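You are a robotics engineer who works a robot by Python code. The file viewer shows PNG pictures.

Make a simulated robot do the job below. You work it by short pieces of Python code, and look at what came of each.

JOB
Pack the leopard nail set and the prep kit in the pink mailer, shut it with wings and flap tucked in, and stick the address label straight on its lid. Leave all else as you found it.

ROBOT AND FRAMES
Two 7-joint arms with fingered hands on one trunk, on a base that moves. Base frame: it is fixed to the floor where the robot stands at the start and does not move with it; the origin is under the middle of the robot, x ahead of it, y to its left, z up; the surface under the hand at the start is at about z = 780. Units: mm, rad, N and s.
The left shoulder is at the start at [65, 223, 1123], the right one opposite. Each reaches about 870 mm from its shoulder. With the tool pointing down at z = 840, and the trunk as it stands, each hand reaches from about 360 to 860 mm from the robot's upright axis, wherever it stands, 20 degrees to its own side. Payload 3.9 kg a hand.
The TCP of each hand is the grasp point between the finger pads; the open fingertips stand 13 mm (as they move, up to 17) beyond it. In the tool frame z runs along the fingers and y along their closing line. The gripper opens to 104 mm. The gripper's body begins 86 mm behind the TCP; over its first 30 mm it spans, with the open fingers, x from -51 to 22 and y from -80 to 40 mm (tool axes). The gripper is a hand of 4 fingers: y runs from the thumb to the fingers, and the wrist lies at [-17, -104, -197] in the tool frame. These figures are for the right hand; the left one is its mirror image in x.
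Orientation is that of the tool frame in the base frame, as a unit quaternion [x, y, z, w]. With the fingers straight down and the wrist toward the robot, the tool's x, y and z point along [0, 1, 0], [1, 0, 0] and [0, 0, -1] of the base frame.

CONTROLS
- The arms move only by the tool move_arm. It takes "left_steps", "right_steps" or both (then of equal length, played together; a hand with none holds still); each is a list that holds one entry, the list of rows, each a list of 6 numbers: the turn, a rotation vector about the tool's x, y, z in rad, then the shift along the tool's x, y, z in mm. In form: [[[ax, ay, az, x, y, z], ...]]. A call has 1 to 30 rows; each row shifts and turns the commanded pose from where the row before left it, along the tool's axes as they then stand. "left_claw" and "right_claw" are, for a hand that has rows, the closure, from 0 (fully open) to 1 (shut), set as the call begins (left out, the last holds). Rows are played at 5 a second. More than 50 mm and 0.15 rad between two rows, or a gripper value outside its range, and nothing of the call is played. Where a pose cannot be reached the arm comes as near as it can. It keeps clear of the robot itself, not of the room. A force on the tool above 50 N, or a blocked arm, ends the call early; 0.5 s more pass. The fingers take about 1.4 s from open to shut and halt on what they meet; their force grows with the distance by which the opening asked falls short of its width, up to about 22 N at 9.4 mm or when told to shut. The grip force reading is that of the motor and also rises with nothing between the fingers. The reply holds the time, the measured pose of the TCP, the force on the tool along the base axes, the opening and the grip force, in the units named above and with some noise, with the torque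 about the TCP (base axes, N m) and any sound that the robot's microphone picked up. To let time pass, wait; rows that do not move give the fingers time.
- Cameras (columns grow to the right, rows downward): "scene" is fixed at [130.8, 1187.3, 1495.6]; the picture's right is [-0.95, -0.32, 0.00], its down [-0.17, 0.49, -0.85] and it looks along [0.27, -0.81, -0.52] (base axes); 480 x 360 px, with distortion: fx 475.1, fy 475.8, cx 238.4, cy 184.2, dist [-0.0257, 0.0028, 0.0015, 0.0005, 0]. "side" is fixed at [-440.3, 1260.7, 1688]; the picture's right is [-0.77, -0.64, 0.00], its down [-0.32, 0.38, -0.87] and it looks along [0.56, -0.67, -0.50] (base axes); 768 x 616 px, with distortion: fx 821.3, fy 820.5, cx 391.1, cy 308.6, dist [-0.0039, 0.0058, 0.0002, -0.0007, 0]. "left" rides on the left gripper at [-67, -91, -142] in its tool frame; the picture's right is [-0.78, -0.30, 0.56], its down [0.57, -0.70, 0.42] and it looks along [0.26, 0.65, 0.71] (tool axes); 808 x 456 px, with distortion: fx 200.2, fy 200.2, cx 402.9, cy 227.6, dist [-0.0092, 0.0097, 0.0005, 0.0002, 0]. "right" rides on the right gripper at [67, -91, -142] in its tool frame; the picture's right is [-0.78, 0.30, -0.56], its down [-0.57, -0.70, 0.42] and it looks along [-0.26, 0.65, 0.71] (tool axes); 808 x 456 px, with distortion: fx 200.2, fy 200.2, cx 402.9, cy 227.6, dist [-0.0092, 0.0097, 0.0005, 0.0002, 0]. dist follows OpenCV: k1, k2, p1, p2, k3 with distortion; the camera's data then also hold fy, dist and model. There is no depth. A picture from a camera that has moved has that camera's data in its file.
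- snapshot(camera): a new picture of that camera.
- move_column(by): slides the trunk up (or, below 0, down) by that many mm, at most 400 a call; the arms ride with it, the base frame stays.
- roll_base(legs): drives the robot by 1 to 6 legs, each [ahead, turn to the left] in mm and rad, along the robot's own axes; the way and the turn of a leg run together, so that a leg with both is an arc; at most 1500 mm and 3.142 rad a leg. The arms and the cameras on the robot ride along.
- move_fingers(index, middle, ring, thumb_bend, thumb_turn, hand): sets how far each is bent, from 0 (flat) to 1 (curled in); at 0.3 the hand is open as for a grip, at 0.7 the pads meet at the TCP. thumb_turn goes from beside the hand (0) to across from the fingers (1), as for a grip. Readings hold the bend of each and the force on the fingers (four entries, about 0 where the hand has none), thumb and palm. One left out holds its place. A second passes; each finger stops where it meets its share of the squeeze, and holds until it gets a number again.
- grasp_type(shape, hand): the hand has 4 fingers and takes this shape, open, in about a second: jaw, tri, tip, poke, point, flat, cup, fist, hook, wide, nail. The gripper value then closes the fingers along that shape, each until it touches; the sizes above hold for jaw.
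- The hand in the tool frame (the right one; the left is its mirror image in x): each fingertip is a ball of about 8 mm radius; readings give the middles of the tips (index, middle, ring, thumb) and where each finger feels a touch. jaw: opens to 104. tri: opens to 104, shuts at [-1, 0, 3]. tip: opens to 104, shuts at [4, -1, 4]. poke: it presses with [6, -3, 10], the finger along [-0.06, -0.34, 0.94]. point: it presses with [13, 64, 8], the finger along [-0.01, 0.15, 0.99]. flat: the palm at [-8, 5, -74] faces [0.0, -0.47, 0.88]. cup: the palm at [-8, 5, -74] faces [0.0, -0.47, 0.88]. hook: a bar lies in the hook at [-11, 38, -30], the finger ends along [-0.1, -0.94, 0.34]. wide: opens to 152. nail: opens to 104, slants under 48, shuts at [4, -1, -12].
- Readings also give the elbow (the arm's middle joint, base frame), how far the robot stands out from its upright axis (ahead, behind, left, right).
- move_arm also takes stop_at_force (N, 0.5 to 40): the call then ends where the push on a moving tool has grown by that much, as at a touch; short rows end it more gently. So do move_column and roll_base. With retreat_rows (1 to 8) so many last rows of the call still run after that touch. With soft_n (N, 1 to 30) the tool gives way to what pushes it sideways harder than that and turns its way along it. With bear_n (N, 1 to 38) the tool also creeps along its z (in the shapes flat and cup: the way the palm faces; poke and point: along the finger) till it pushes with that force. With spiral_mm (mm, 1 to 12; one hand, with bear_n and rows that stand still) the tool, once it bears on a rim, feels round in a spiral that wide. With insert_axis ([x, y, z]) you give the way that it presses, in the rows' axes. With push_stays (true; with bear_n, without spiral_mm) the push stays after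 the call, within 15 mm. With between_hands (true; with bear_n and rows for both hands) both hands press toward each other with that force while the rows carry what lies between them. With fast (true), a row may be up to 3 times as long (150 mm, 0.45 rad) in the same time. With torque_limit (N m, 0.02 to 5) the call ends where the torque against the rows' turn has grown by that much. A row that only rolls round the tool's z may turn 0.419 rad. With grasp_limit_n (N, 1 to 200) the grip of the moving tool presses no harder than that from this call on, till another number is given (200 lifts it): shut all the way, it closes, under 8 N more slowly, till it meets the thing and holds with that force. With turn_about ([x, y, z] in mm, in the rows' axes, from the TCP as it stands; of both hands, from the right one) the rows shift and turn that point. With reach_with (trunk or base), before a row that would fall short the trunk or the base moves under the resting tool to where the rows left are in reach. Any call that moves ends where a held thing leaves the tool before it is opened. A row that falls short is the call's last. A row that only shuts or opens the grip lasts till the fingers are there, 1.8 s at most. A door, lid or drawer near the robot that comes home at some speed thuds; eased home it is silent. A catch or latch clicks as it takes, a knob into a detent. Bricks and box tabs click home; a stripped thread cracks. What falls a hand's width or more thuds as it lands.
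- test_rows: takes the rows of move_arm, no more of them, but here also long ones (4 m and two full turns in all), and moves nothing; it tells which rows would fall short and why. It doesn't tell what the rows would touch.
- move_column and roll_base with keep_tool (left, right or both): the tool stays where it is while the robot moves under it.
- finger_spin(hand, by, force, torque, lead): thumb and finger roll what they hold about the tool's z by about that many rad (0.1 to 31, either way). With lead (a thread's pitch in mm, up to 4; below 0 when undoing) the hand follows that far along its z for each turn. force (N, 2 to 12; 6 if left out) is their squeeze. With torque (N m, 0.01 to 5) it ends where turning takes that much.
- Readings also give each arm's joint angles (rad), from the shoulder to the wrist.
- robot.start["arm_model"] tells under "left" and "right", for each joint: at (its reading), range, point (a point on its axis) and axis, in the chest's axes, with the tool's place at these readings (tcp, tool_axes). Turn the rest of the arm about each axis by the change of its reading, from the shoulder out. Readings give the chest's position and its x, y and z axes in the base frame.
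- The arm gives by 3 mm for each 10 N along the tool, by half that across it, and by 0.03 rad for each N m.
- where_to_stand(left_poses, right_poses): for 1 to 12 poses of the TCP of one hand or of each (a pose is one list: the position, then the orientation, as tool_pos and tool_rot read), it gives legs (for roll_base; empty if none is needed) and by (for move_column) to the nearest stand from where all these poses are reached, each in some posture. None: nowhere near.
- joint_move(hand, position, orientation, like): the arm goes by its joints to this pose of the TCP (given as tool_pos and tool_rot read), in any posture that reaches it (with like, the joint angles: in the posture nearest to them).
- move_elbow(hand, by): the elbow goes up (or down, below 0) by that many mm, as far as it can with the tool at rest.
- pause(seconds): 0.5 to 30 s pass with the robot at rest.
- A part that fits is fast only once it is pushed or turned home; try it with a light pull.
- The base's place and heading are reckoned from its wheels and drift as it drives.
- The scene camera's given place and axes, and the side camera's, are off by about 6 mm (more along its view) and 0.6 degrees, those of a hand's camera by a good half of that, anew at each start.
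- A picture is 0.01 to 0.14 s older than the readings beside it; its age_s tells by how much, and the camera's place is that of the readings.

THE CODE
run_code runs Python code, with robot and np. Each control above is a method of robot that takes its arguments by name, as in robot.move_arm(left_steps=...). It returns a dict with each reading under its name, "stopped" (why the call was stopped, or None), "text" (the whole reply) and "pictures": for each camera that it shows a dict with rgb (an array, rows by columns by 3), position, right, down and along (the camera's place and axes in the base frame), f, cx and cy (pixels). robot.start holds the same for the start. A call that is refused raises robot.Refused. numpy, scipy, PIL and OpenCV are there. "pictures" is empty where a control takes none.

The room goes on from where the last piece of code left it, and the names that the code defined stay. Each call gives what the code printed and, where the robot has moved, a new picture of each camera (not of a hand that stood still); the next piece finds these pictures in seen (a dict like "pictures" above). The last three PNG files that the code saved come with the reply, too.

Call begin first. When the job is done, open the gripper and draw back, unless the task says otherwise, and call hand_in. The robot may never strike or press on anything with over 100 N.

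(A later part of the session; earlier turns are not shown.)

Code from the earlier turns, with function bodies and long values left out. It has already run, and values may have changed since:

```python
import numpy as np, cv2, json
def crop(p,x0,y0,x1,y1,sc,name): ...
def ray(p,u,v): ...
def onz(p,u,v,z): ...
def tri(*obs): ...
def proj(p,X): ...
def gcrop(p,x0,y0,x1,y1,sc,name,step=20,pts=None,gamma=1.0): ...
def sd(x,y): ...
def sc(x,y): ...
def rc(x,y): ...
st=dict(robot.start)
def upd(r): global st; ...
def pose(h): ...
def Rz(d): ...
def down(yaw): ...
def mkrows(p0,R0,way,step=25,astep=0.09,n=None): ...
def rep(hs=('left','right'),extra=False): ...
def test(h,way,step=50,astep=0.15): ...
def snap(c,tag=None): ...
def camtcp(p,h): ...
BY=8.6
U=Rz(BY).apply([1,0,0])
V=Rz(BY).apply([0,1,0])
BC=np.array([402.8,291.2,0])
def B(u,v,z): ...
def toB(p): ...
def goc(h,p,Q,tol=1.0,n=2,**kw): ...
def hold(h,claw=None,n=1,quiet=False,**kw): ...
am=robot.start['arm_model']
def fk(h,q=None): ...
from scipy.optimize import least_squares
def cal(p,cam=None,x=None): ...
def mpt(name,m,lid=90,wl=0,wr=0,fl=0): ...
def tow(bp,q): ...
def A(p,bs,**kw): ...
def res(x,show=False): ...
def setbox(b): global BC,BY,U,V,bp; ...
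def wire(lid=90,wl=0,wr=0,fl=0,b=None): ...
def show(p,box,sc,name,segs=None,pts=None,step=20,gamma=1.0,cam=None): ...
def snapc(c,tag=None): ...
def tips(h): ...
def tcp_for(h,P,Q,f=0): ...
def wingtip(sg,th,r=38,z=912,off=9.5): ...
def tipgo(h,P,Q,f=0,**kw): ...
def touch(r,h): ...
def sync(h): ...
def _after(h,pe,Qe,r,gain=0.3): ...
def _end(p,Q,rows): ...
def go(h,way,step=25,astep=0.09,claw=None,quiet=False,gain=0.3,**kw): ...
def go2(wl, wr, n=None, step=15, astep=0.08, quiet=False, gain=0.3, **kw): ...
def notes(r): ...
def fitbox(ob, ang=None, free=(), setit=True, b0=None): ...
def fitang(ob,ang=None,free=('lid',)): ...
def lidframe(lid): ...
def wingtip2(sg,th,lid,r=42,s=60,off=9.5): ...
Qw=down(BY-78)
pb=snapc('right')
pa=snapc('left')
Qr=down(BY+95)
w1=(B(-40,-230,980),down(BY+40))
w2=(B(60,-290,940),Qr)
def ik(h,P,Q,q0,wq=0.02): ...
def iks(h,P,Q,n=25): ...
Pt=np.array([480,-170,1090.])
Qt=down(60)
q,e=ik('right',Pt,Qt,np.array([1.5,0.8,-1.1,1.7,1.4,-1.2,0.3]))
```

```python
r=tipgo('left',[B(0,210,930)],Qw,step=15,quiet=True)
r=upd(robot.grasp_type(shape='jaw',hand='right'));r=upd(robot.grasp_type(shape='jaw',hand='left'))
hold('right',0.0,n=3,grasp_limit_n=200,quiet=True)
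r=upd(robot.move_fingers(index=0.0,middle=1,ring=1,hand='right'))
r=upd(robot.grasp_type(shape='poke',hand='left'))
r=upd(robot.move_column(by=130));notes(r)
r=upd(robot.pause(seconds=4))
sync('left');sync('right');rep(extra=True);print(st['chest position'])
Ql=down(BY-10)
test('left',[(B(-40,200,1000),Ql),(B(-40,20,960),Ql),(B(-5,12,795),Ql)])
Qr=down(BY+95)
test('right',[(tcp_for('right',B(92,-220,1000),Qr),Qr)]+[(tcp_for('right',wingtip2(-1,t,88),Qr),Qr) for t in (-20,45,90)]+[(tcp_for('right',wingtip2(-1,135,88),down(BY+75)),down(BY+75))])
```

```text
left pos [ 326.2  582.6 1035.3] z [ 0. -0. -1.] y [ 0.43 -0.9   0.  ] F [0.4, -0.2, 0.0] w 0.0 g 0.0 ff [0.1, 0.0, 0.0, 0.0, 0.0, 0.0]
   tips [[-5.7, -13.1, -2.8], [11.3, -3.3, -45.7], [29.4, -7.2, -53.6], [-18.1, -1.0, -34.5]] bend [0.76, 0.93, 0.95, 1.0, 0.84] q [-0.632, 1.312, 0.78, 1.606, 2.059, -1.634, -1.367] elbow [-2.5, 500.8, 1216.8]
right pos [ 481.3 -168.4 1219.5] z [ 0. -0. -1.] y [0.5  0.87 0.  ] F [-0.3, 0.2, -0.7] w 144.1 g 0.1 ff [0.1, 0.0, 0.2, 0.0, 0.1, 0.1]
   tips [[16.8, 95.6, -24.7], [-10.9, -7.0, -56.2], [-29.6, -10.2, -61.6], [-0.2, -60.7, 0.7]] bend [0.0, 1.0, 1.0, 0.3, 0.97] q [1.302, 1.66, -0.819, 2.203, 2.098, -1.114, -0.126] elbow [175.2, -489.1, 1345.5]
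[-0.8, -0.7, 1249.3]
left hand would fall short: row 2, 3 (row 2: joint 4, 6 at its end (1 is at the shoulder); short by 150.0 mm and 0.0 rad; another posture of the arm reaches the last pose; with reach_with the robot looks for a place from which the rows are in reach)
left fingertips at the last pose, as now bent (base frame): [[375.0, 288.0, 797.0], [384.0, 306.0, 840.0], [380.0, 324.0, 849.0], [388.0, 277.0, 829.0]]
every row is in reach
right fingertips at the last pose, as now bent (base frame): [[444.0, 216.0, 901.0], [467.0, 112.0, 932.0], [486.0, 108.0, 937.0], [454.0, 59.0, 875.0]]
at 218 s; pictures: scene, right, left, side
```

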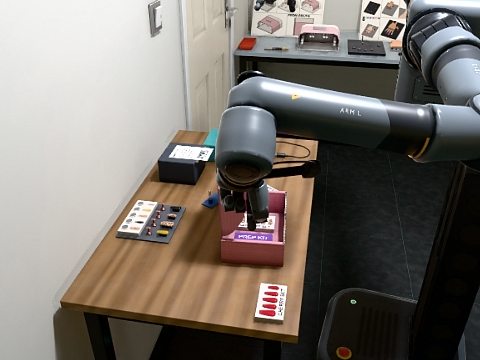

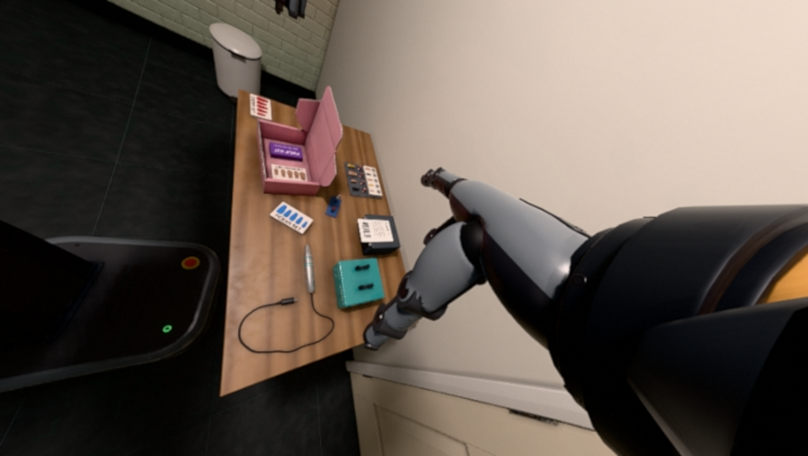

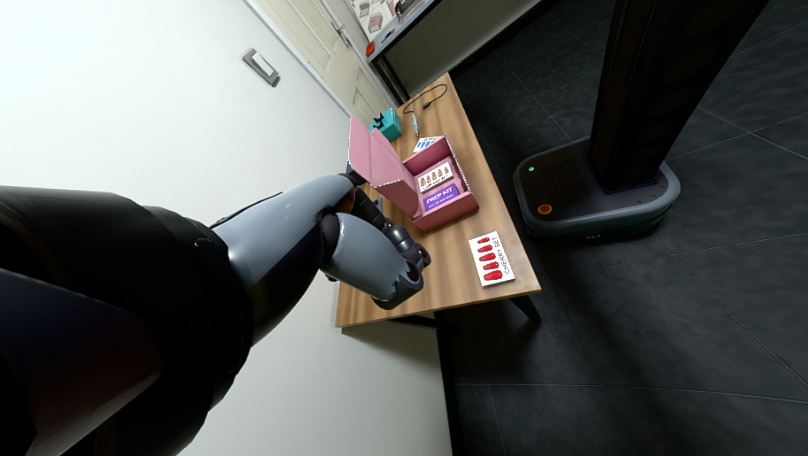

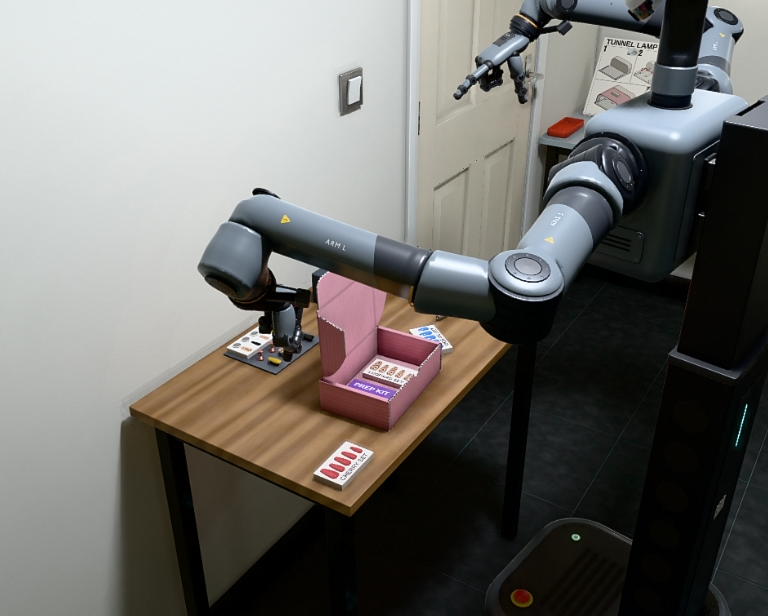

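```python
r=upd(robot.roll_base(legs=[[-130,0]]));notes(r);print(st['robot x, y, heading'])
r=upd(robot.move_column(by=-40));notes(r)
sync('left');sync('right');rep(extra=True);print(st['chest position'])
Ql=down(BY-20)
test('left',[(B(-60,200,960),Ql),(B(-30,10,900),Ql),(B(-5,12,795),Ql)])
test('right',[(tcp_for('right',B(92,-220,1000),Qr),Qr)]+[(tcp_for('right',wingtip2(-1,t,88),Qr),Qr) for t in (-20,45,90)]+[(tcp_for('right',wingtip2(-1,135,88),down(BY+75)),down(BY+75))])
```

```text
[-126.0, 0.1, -0.004]
left pos [196.  581.8 995.9] z [ 0. -0. -1.] y [ 0.43 -0.9   0.  ] F [0.3, 0.4, 0.9] w 0.0 g 0.0 ff [0.0, 0.1, 0.0, 0.1, 0.1, 0.1]
   tips [[-5.7, -13.1, -2.8], [11.3, -3.3, -45.7], [29.4, -7.2, -53.6], [-18.1, -1.0, -34.5]] bend [0.76, 0.93, 0.95, 1.0, 0.84] q [-0.634, 1.309, 0.782, 1.607, 2.058, -1.634, -1.365] elbow [-134.2, 502.5, 1174.8]
right pos [ 353.2 -169.4 1181.1] z [ 0. -0. -1.] y [0.49 0.87 0.  ] F [0.6, -0.2, -0.3] w 144.1 g 0.0 ff [0.0, 0.0, 0.1, 0.1, 0.1, 0.1]
   tips [[16.8, 95.6, -24.7], [-10.9, -7.0, -56.2], [-29.6, -10.2, -61.6], [-0.2, -60.7, 0.7]] bend [0.0, 1.0, 1.0, 0.3, 0.97] q [1.302, 1.663, -0.82, 2.204, 2.1, -1.112, -0.129] elbow [47.7, -486.7, 1307.6]
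[-127.9, 0.2, 1211.2]
every row is in reach
left fingertips at the last pose, as now bent (base frame): [[379.0, 292.0, 798.0], [390.0, 308.0, 841.0], [389.0, 327.0, 849.0], [389.0, 279.0, 830.0]]
right hand would fall short: row 1, 2, 3 (row 1: the arm is stretched; short by 37.0 mm and 0.087 rad; another posture of the arm reaches the last pose; with reach_with the robot looks for a place from which the rows are in reach)
right fingertips at the last pose, as now bent (base frame): [[444.0, 218.0, 900.0], [468.0, 114.0, 931.0], [487.0, 111.0, 936.0], [455.0, 62.0, 874.0]]
at 221 s; pictures: scene, right, left, side
```

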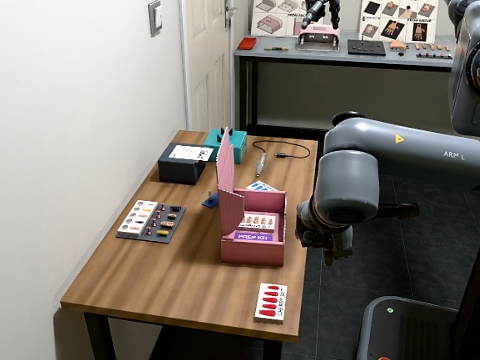

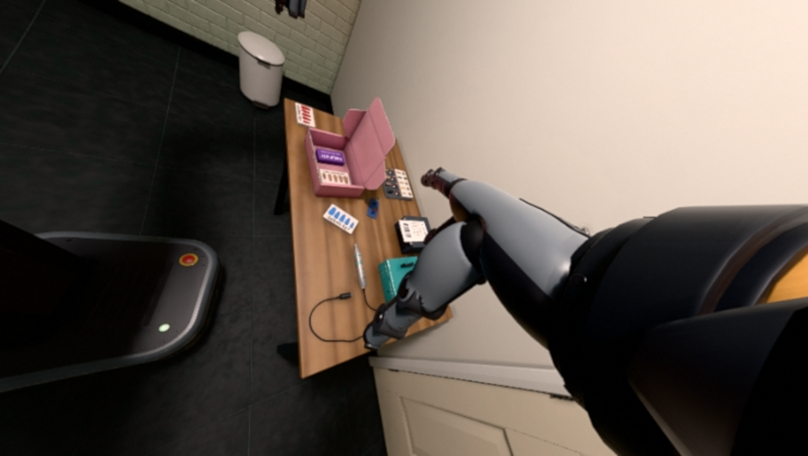

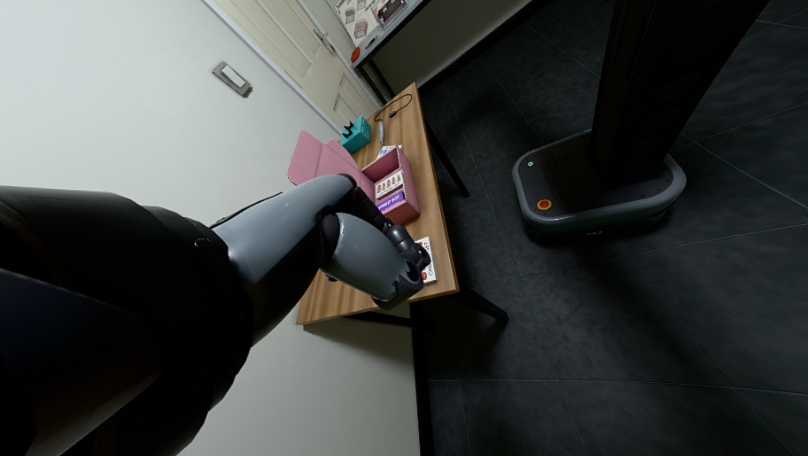

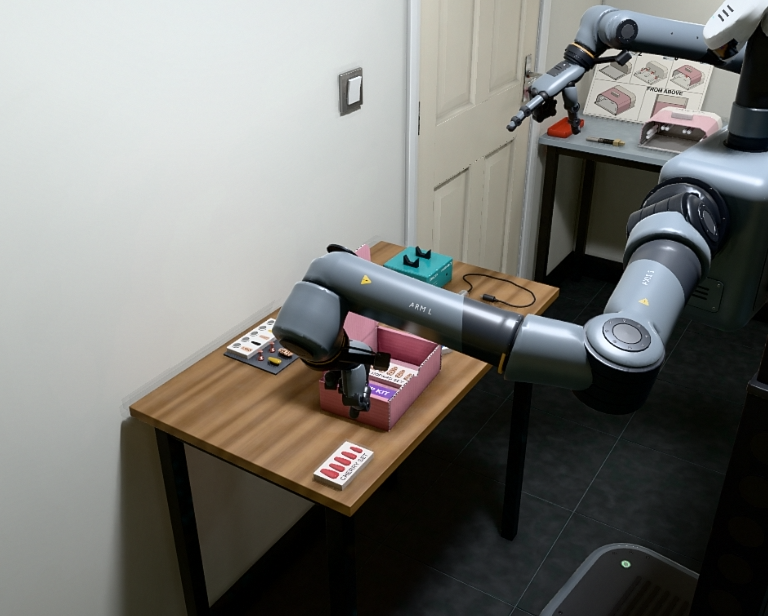

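```python
p,Q=pose('left')
r=go('left',[((230,480,1110),down(-30))],step=30,quiet=True)
tgt=BC[:2]-470*U[:2];print(tgt)
x,y,hd=st['robot x, y, heading']
ang=np.radians(55);d=(tgt[1]-y)/np.sin(ang);x1=tgt[0]-d*np.cos(ang)
legs=[[float(x1-x),0],[0,float(ang-hd)],[float(d),0],[0,float(np.radians(BY)-ang)]];print(legs)
r=upd(robot.roll_base(legs=legs));notes(r);print(st['robot x, y, heading'],st['stopped'])
sync('left');sync('right');rep(extra=True)
test('left',[(B(-60,200,960),Ql),(B(-30,10,900),Ql),(B(-5,12,795),Ql)])
test('right',[(tcp_for('right',B(92,-200,960),Qr),Qr)]+[(tcp_for('right',wingtip2(-1,t,88),Qr),Qr) for t in (-20,45,90)]+[(tcp_for('right',wingtip2(-1,135,88),down(BY+75)),down(BY+75))])
```

```text
[-59.91001436 181.21367802]
[[-60.827176983910505, 0], [0, 0.9639310885968813], [221.09897580053754, 0], [0, -0.7383089273044121]]
[-59.6, 185.5, 0.203] None
left pos [ 195.8  729.6 1112.2] z [-0.  0. -1.] y [ 0.95 -0.31 -0.  ] F [0.2, -0.7, 0.7] w 0.0 g 0.1 ff [0.1, 0.1, 0.0, 0.0, 0.0, 0.0]
   tips [[-5.7, -13.1, -2.8], [11.3, -3.3, -45.7], [29.4, -7.2, -53.6], [-18.1, -1.0, -34.5]] bend [0.76, 0.93, 0.95, 1.0, 0.84] q [-0.817, 1.236, 1.176, 2.136, 1.909, -1.389, -0.394] elbow [-204.2, 656.5, 1184.4]
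right pos [ 446.1  116.4 1180.2] z [ 0. -0. -1.] y [0.31 0.95 0.  ] F [-1.2, 0.5, -0.2] w 144.1 g 0.1 ff [0.1, 0.0, 0.0, 0.0, 0.1, 0.1]
   tips [[16.8, 95.6, -24.7], [-10.9, -7.0, -56.2], [-29.6, -10.2, -61.6], [-0.2, -60.7, 0.7]] bend [0.0, 1.0, 1.0, 0.3, 0.97] q [1.302, 1.662, -0.817, 2.204, 2.101, -1.115, -0.126] elbow [209.0, -257.1, 1305.6]
left hand would fall short: row 1, 2, 3 (row 1: joint 1, 4 at its end (1 is at the shoulder); short by 174.0 mm and 0.105 rad; another posture of the arm reaches the last pose; with reach_with the robot looks for a place from which the rows are in reach)
left fingertips at the last pose, as now bent (base frame): [[377.0, 291.0, 798.0], [388.0, 307.0, 841.0], [387.0, 326.0, 849.0], [387.0, 278.0, 830.0]]
every row is in reach
right fingertips at the last pose, as now bent (base frame): [[443.0, 218.0, 900.0], [467.0, 114.0, 931.0], [486.0, 111.0, 936.0], [454.0, 62.0, 874.0]]
at 230 s; pictures: scene, right, left, side
```

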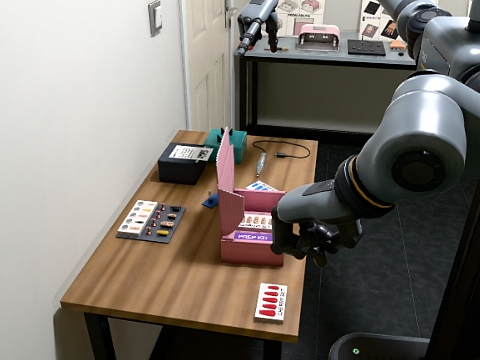

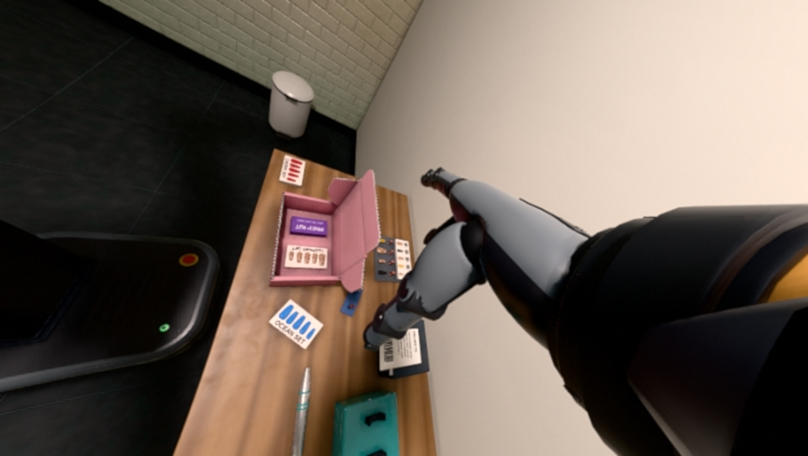

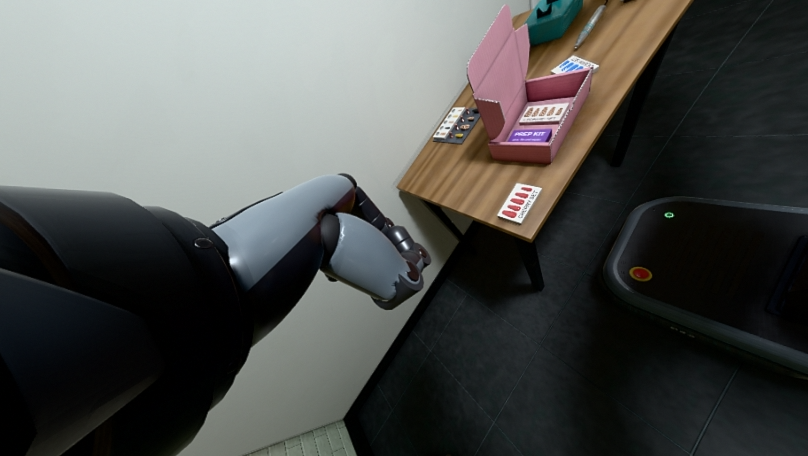

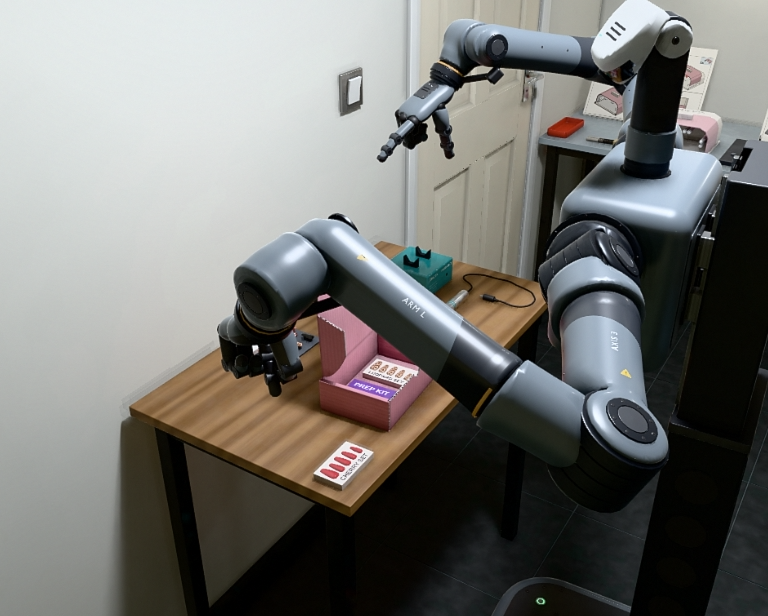

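```python
Ql=down(BY-42)
wl_=[(B(-50,260,1020),down(BY-65)),(B(-50,120,950),down(BY-60)),(B(-25,15,900),Ql),(B(-3,10,795),Ql)]
test('left',wl_)
r=go('left',wl_[:3],step=30)
r=go('right',[(tcp_for('right',B(70,-220,1000),Qr),Qr),(tcp_for('right',B(92,-200,930),Qr),Qr)],step=30)
pa=snapc('left');pb=snapc('right')
show(pa,(300,60,720,456),2.6,'a.png',wire(lid=92,wl=90))
show(pb,(280,20,600,300),3.5,'b.png',wire(lid=92,wl=90),step=10)
```

```text
every row is in reach
left fingertips at the last pose, as now bent (base frame): [[379.0, 295.0, 798.0], [395.0, 305.0, 841.0], [401.0, 324.0, 849.0], [383.0, 279.0, 830.0]]
left pos [369.6 293.4 898.8] z [-0. -0. -1.] y [ 0.87 -0.49 -0.  ] F [0.6, 0.4, -0.1] w 0.0 g 0.0 ff [0.1, 0.0, 0.0, 0.0, 0.1, 0.0]
right pos [575.   24.9 904.1] z [-0.  0. -1.] y [-0.31  0.95  0.  ] F [-0.7, 0.3, -0.1] w 144.1 g 0.0 ff [0.0, 0.0, 0.0, 0.1, 0.1, 0.0]
at 238 s; pictures: scene, right, left, side, a.png, b.png
```

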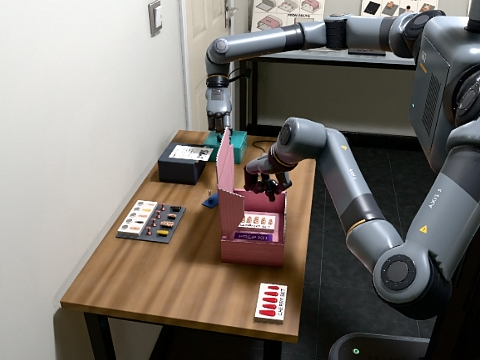

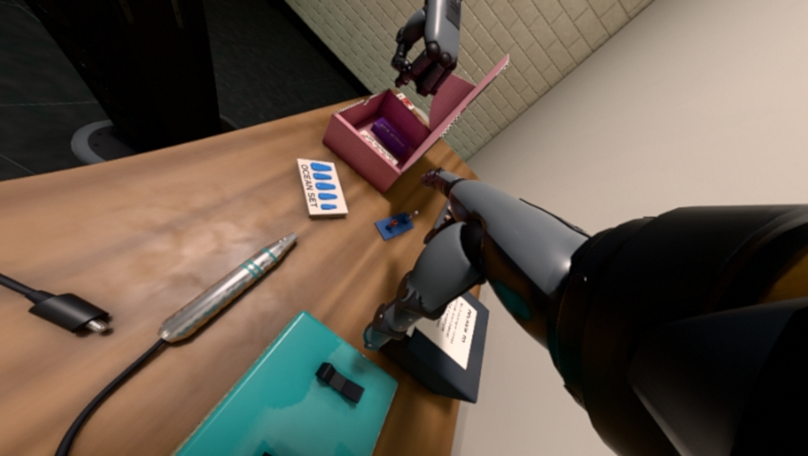

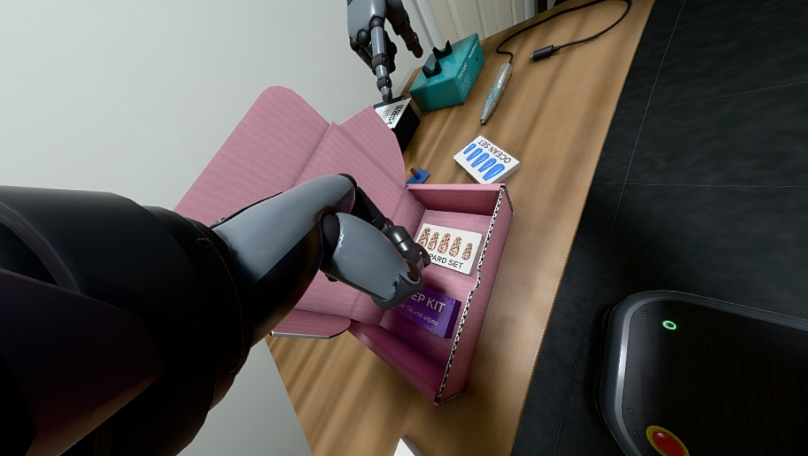

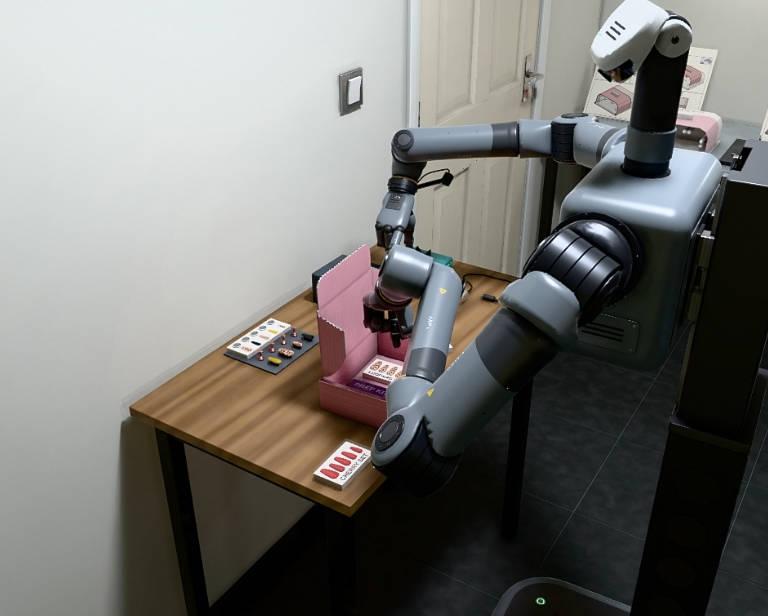

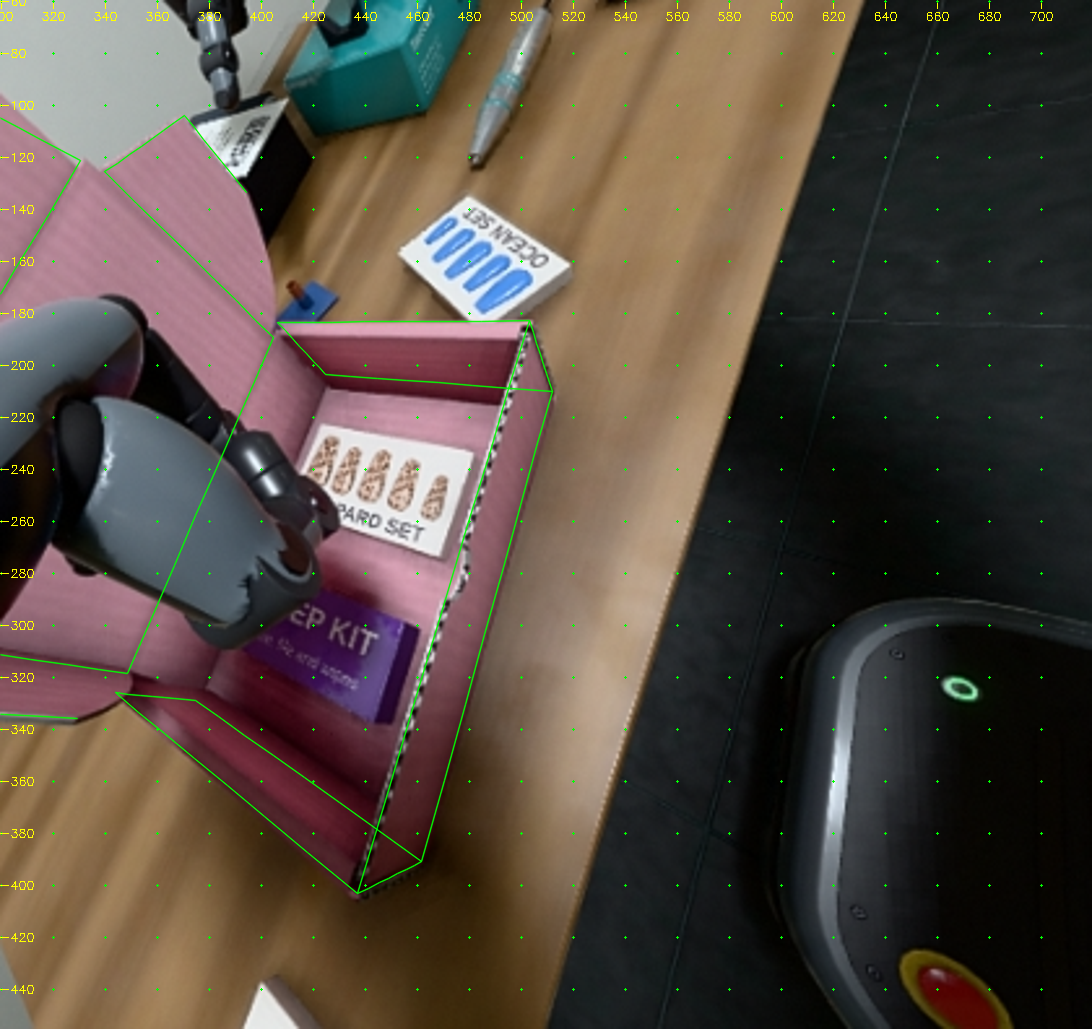

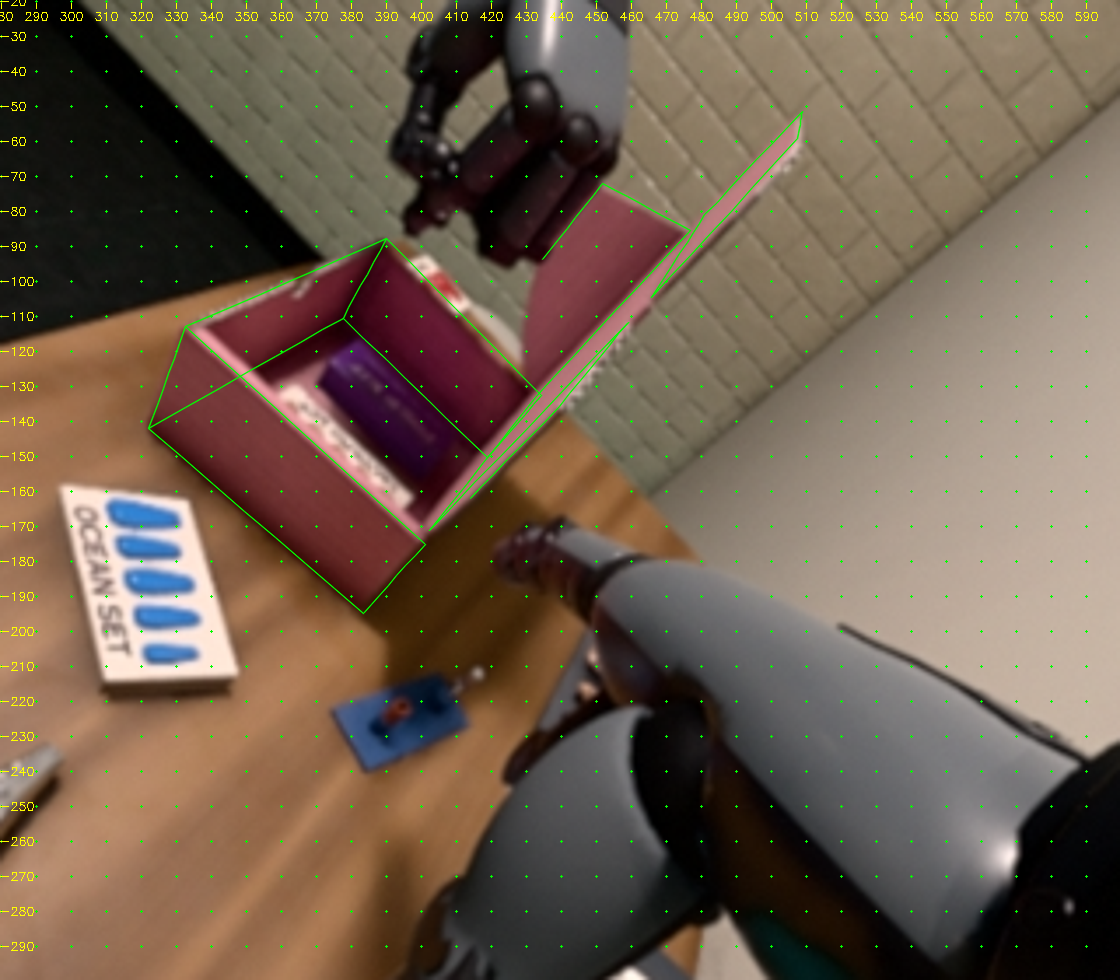

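```python
r=tipgo('left',[B(-14,8,860),B(-14,8,815)],Ql,step=10,stop_at_force=3)
print(toB(tips('left')))
if not r['stopped']:
    r=tipgo('left',[B(-14,8,785)],Ql,step=2,stop_at_force=3)
    print(toB(tips('left')))
    if tips('left')[0][2]<795:
        r=hold('left',n=8,bear_n=12,push_stays=True,insert_axis=[0,0,1])
        print(toB(tips('left')))
sync('left')
```

```text
left pos [398.2 287.4 810.8] z [-0. -0. -1.] y [ 0.87 -0.49 -0.  ] F [0.2, 0.0, 0.8] w 0.0 g 0.0 ff [0.0, 0.0, 0.1, 0.0, 0.0, 0.0]
[[-13.3   7.4 813.6]
 [  5.5  13.5 856.5]
 [ 14.8  29.6 864.3]
 [-12.5  -9.8 845.4]]
   > left_touch: [[-10.4, -9.4, 6.9], -, -, -]
   > stopped in row 14 (left hand): the force on the tool changed by as much as was asked; the commanded pose now lies on the row's line, as far along as the tool got
left pos [397.1 288.3 790.3] z [-0. -0. -1.] y [ 0.87 -0.49 -0.  ] F [-0.4, 1.0, 6.4] w 0.0 g 0.0 ff [4.6, 0.0, 0.0, 0.0, 0.0, 0.0]
STOPPED stopped in row 14 (left hand): the force on the tool changed by as much as was asked; the commanded pose now lies on the row's line, as far along as the tool got
[[-13.2   6.8 791.7]
 [  4.7  14.7 836. ]
 [ 13.9  30.7 843.8]
 [-13.6  -8.4 824.7]]
   > left_still pressing with: 12
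   > left_touch: [[-11.5, 12.3, 13.6], -, -, -]
left pos [397.1 286.  796.9] z [ 0.01 -0.01 -1.  ] y [ 0.87 -0.49  0.01] F [-0.7, 0.7, 12.7] w 0.0 g 0.1 ff [12.6, 0.0, 0.1, 0.0, 0.0, 0.0]
   tips [[-8.2, 9.4, 6.1], [11.3, -3.3, -45.7], [29.4, -7.2, -53.6], [-7.2, -3.2, -40.4]] bend [0.65, 0.93, 0.95, 1.0, 1.0] q [0.358, 0.646, -1.004, 2.004, 0.337, -1.007, 0.513] elbow [52.7, 584.4, 986.9]
[[ 4.000e-01 -1.070e+01  7.909e+02]
 [ 3.800e+00  1.290e+01  8.425e+02]
 [ 1.310e+01  2.900e+01  8.502e+02]
 [-8.500e+00 -1.000e+00  8.373e+02]]
at 248 s; pictures: scene, left, side
```

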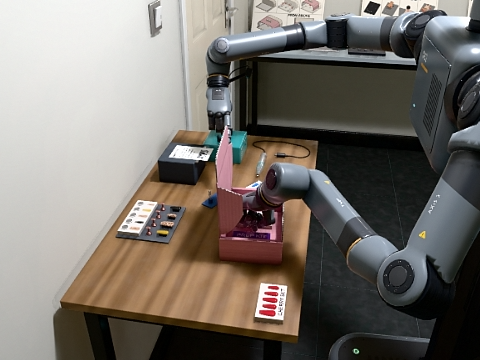

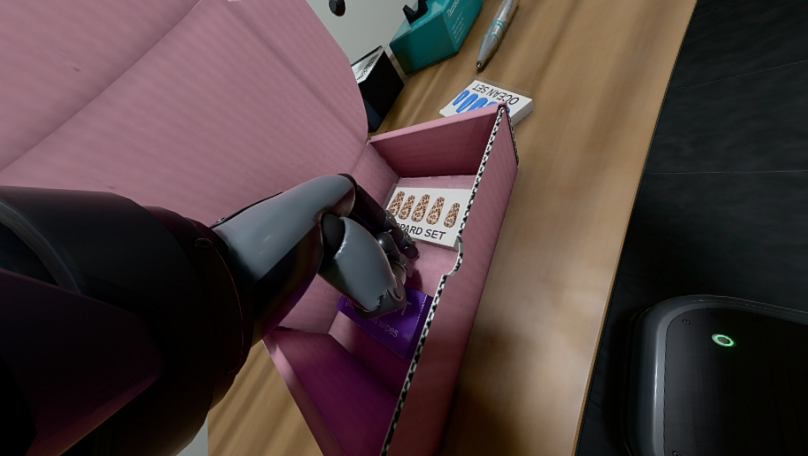

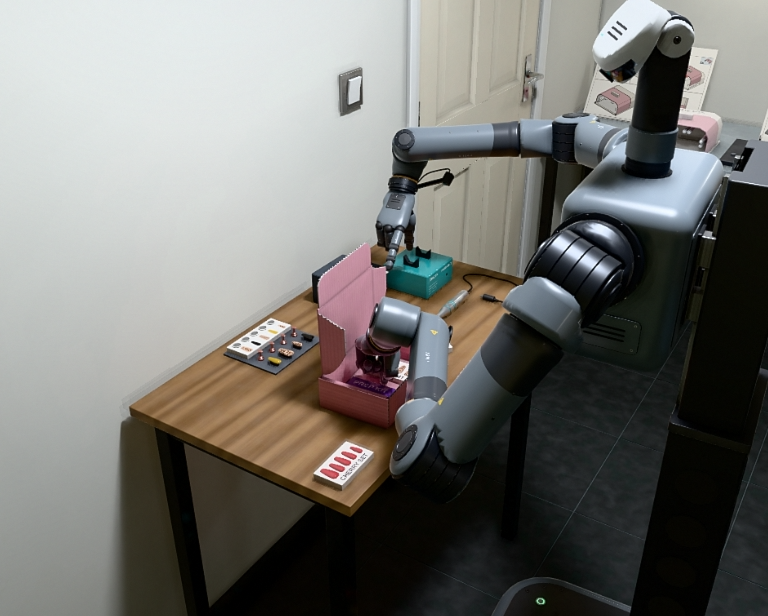

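```python
pa=snapc('left');pb=snapc('right')
show(pa,(240,0,560,456),2.5,'a.png',wire(lid=92,wl=90))
show(pb,(280,20,560,240),4,'b.png',wire(lid=92,wl=90),step=10)
```

```text
at 248 s; pictures: a.png, b.png
```

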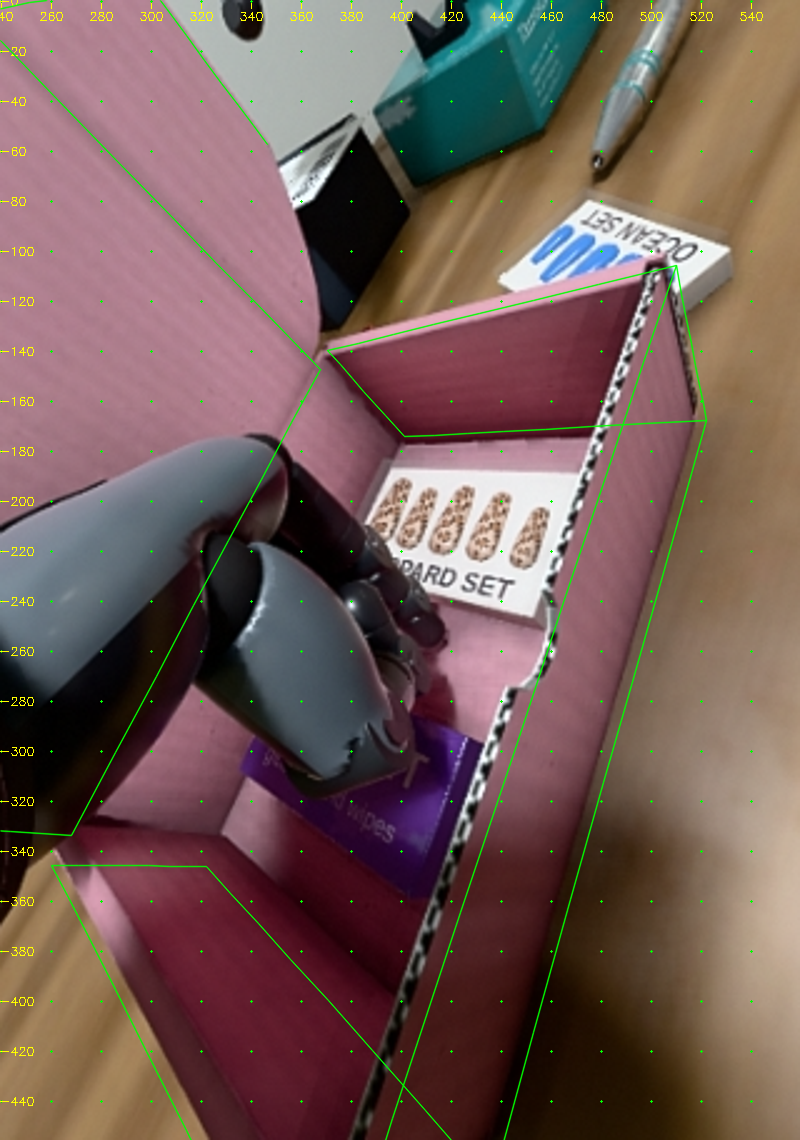

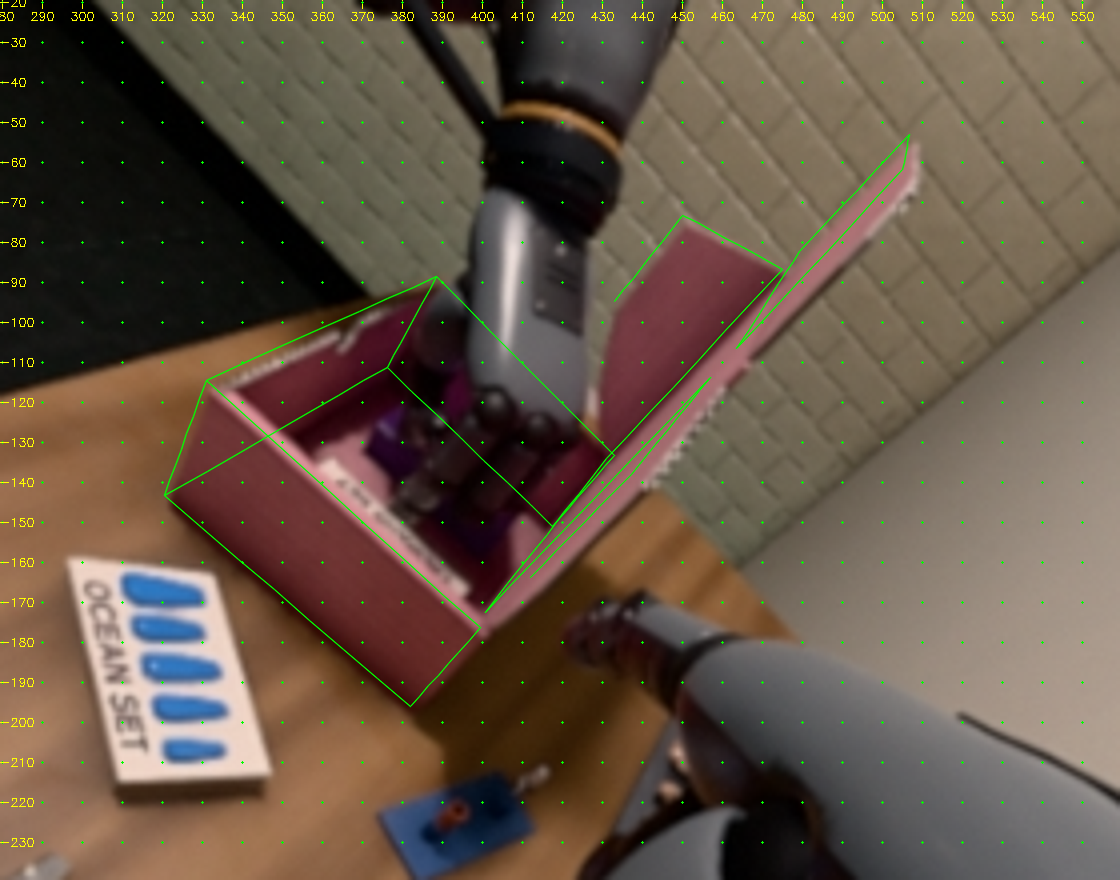

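```python
a=fitbox([(pa,dict(FR=(506,101),FbR=(518,166),BR=(368,137),BL=(260,340))),(pb,dict(FR=(332,116),FbR=(321.5,144),BbR=(384,197),BR=(401.5,178.5),wtL=(452,74.5)))],dict(wl=90,lid=92.5),free=('wl',))
q=cal(pa);print('leo',toB(onz(q,395,187,792)),toB(onz(q,469,188,792)),toB(onz(q,457,247,792)))
Qr=down(BY+95)
tipgo('right',[B(95,-175,905),B(90,-141,900)],Qr,step=10,quiet=True)
print(toB(tips('right')[0]))
for th,lid in ((0,91),(12,87),(25,84),(45,83),(60,84),(75,85),(90,87)):
    r=tipgo('right',wingtip2(-1,th,lid,r=39,s=62),Qr,step=4,quiet=True)
    print(th,toB(tips('right')[0]),st['right_finger forces'],st['right_force'],touch(r,'right'),st['left_force'])
pb=snapc('right');show(pb,(280,0,600,260),3.5,'b.png',wire(lid=87,wl=90,wr=90),step=10)
```

```text
box [402.4 282.7  12.7] {'lid': 92.5, 'wl': 85.7, 'wr': 0.0, 'fl': 0.0} res 3.3 1.0
leo [ 54.1 -78.9 792. ] [-39.2 -78.1 792. ] [-46.6 -21.8 792. ]
[  87.4 -138.8  900.7]
0 [  76.7 -137.   905.3] [0.1, 0.0, 0.0, 0.0, 0.2, 0.1] [0.0, -0.4, 0.7] [] [2.9, -1.5, 9.8]
12 [  66.2 -136.6  904.6] [1.5, 0.0, 0.0, 0.1, 0.1, 0.0] [2.0, -0.6, 0.1] ['right_touch: [[22.5, 101.8, -25.8], -, -, -]'] [0.7, -0.4, 11.3]
25 [  56.  -135.8  905. ] [1.8, 0.1, 0.0, 0.0, 0.0, 0.1] [2.1, -0.2, 0.4] ['right_touch: [[22.1, 104.5, -27.9], -, -, -]'] [1.1, -1.6, 9.7]
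45 [  41.4 -134.4  902.2] [3.4, 0.0, 0.1, 0.0, 0.0, 0.0] [3.4, -1.9, 1.0] ['right_touch: [[21.5, 106.2, -28.4], -, -, -]'] [-0.4, 0.1, 11.4]
60 [  32.7 -128.8  901. ] [4.1, 0.0, 0.1, 0.1, 0.0, 0.1] [2.9, -2.9, -0.1] ['right_touch: [[21.7, 104.8, -27.0], -, -, -]'] [-1.0, 0.1, 10.8]
75 [  29.2 -120.8  899.1] [3.7, 0.0, 0.0, 0.0, 0.1, 0.1] [2.4, -2.5, 1.0] ['right_touch: [[22.4, 104.1, -25.6], -, -, -]'] [-0.4, -0.4, 12.4]
90 [  23.6 -110.1  900.2] [4.0, 0.1, 0.0, 0.0, 0.1, 0.0] [2.3, -3.3, 0.4] ['right_touch: [[16.2, 103.8, -25.5], -, -, -]'] [-0.4, -0.2, 12.6]
at 258 s; pictures: scene, right, left, side, b.png
```

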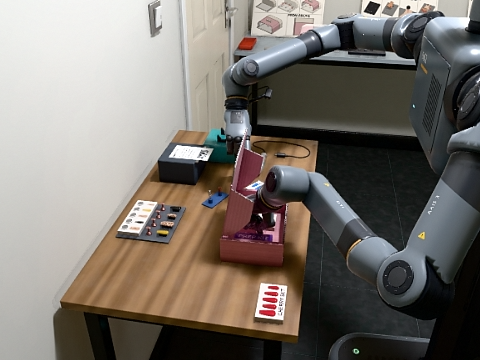

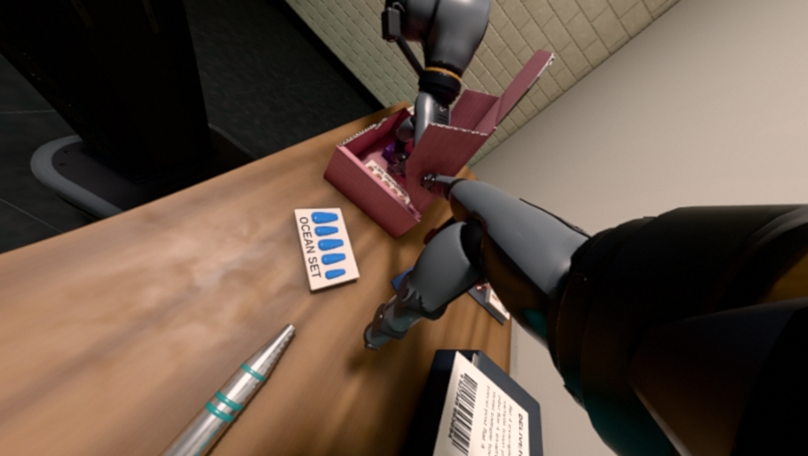

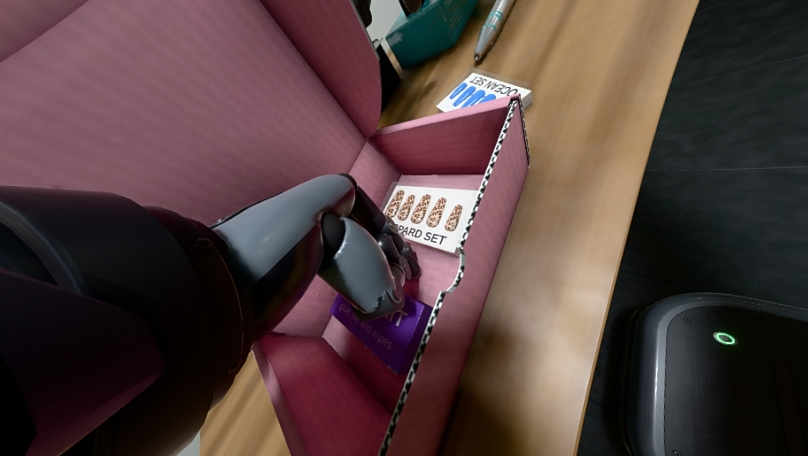

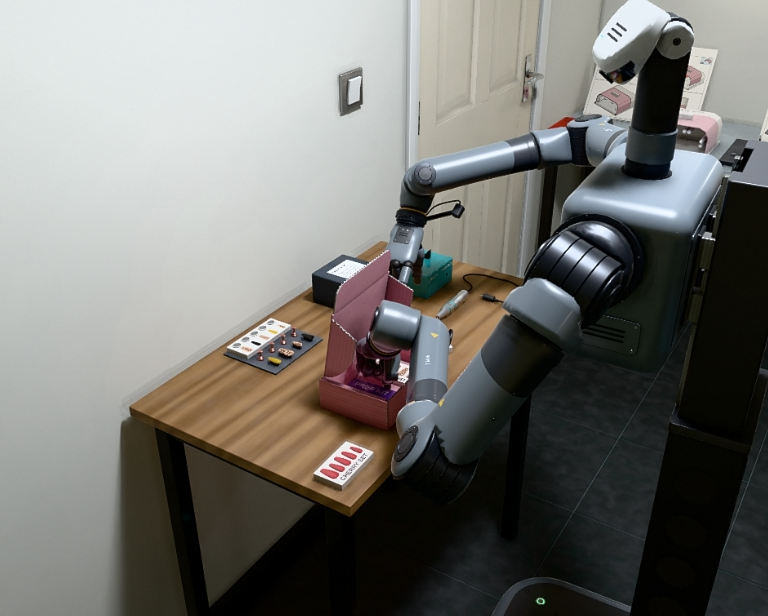

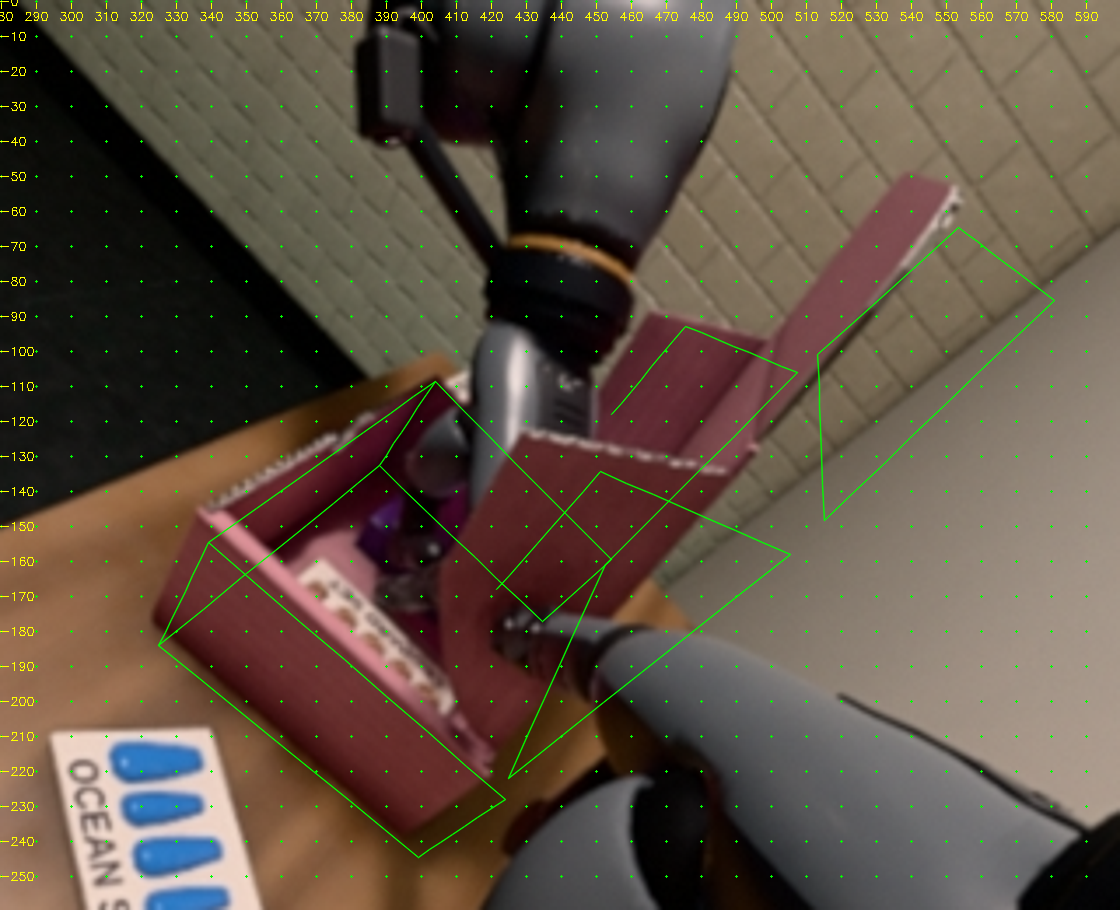

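```python
pa=snapc('left')
a=fitbox([(pb,dict(FR=(336,145),FbR=(323,177),BbR=(396,238),BR=(419,222),wtR=(429,123),w3R=(487,134),wtL=(465,88)))],dict(wl=88,lid=80,wr=80),free=('lid','wr','wl'))
t=tips('right')[0]
r=tipgo('right',[t-12*V+3*U,t-40*V+10*U],Qr,step=4)
pb=snapc('right');pa=snapc('left')
show(pb,(280,20,600,260),3.5,'b.png',step=10)
show(pa,(240,0,560,456),2.2,'a.png')
```

```text
box [393.6 287.8  11.2] {'lid': 79.9, 'wl': 88.0, 'wr': 83.8, 'fl': 0.0} res 3.3 1.0
   > left_still pressing with: 12
   > left_touch: [[-9.5, -12.9, 6.2], -, -, -]
right pos [513.4  59.  876.3] z [ 0.01 -0.   -1.  ] y [-0.3   0.95 -0.  ] F [0.0, 0.3, 0.6] w 146.1 g 0.1 ff [0.0, 0.0, 0.0, 0.0, 0.0, 0.0]
at 262 s; pictures: scene, right, side, b.png, a.png
```

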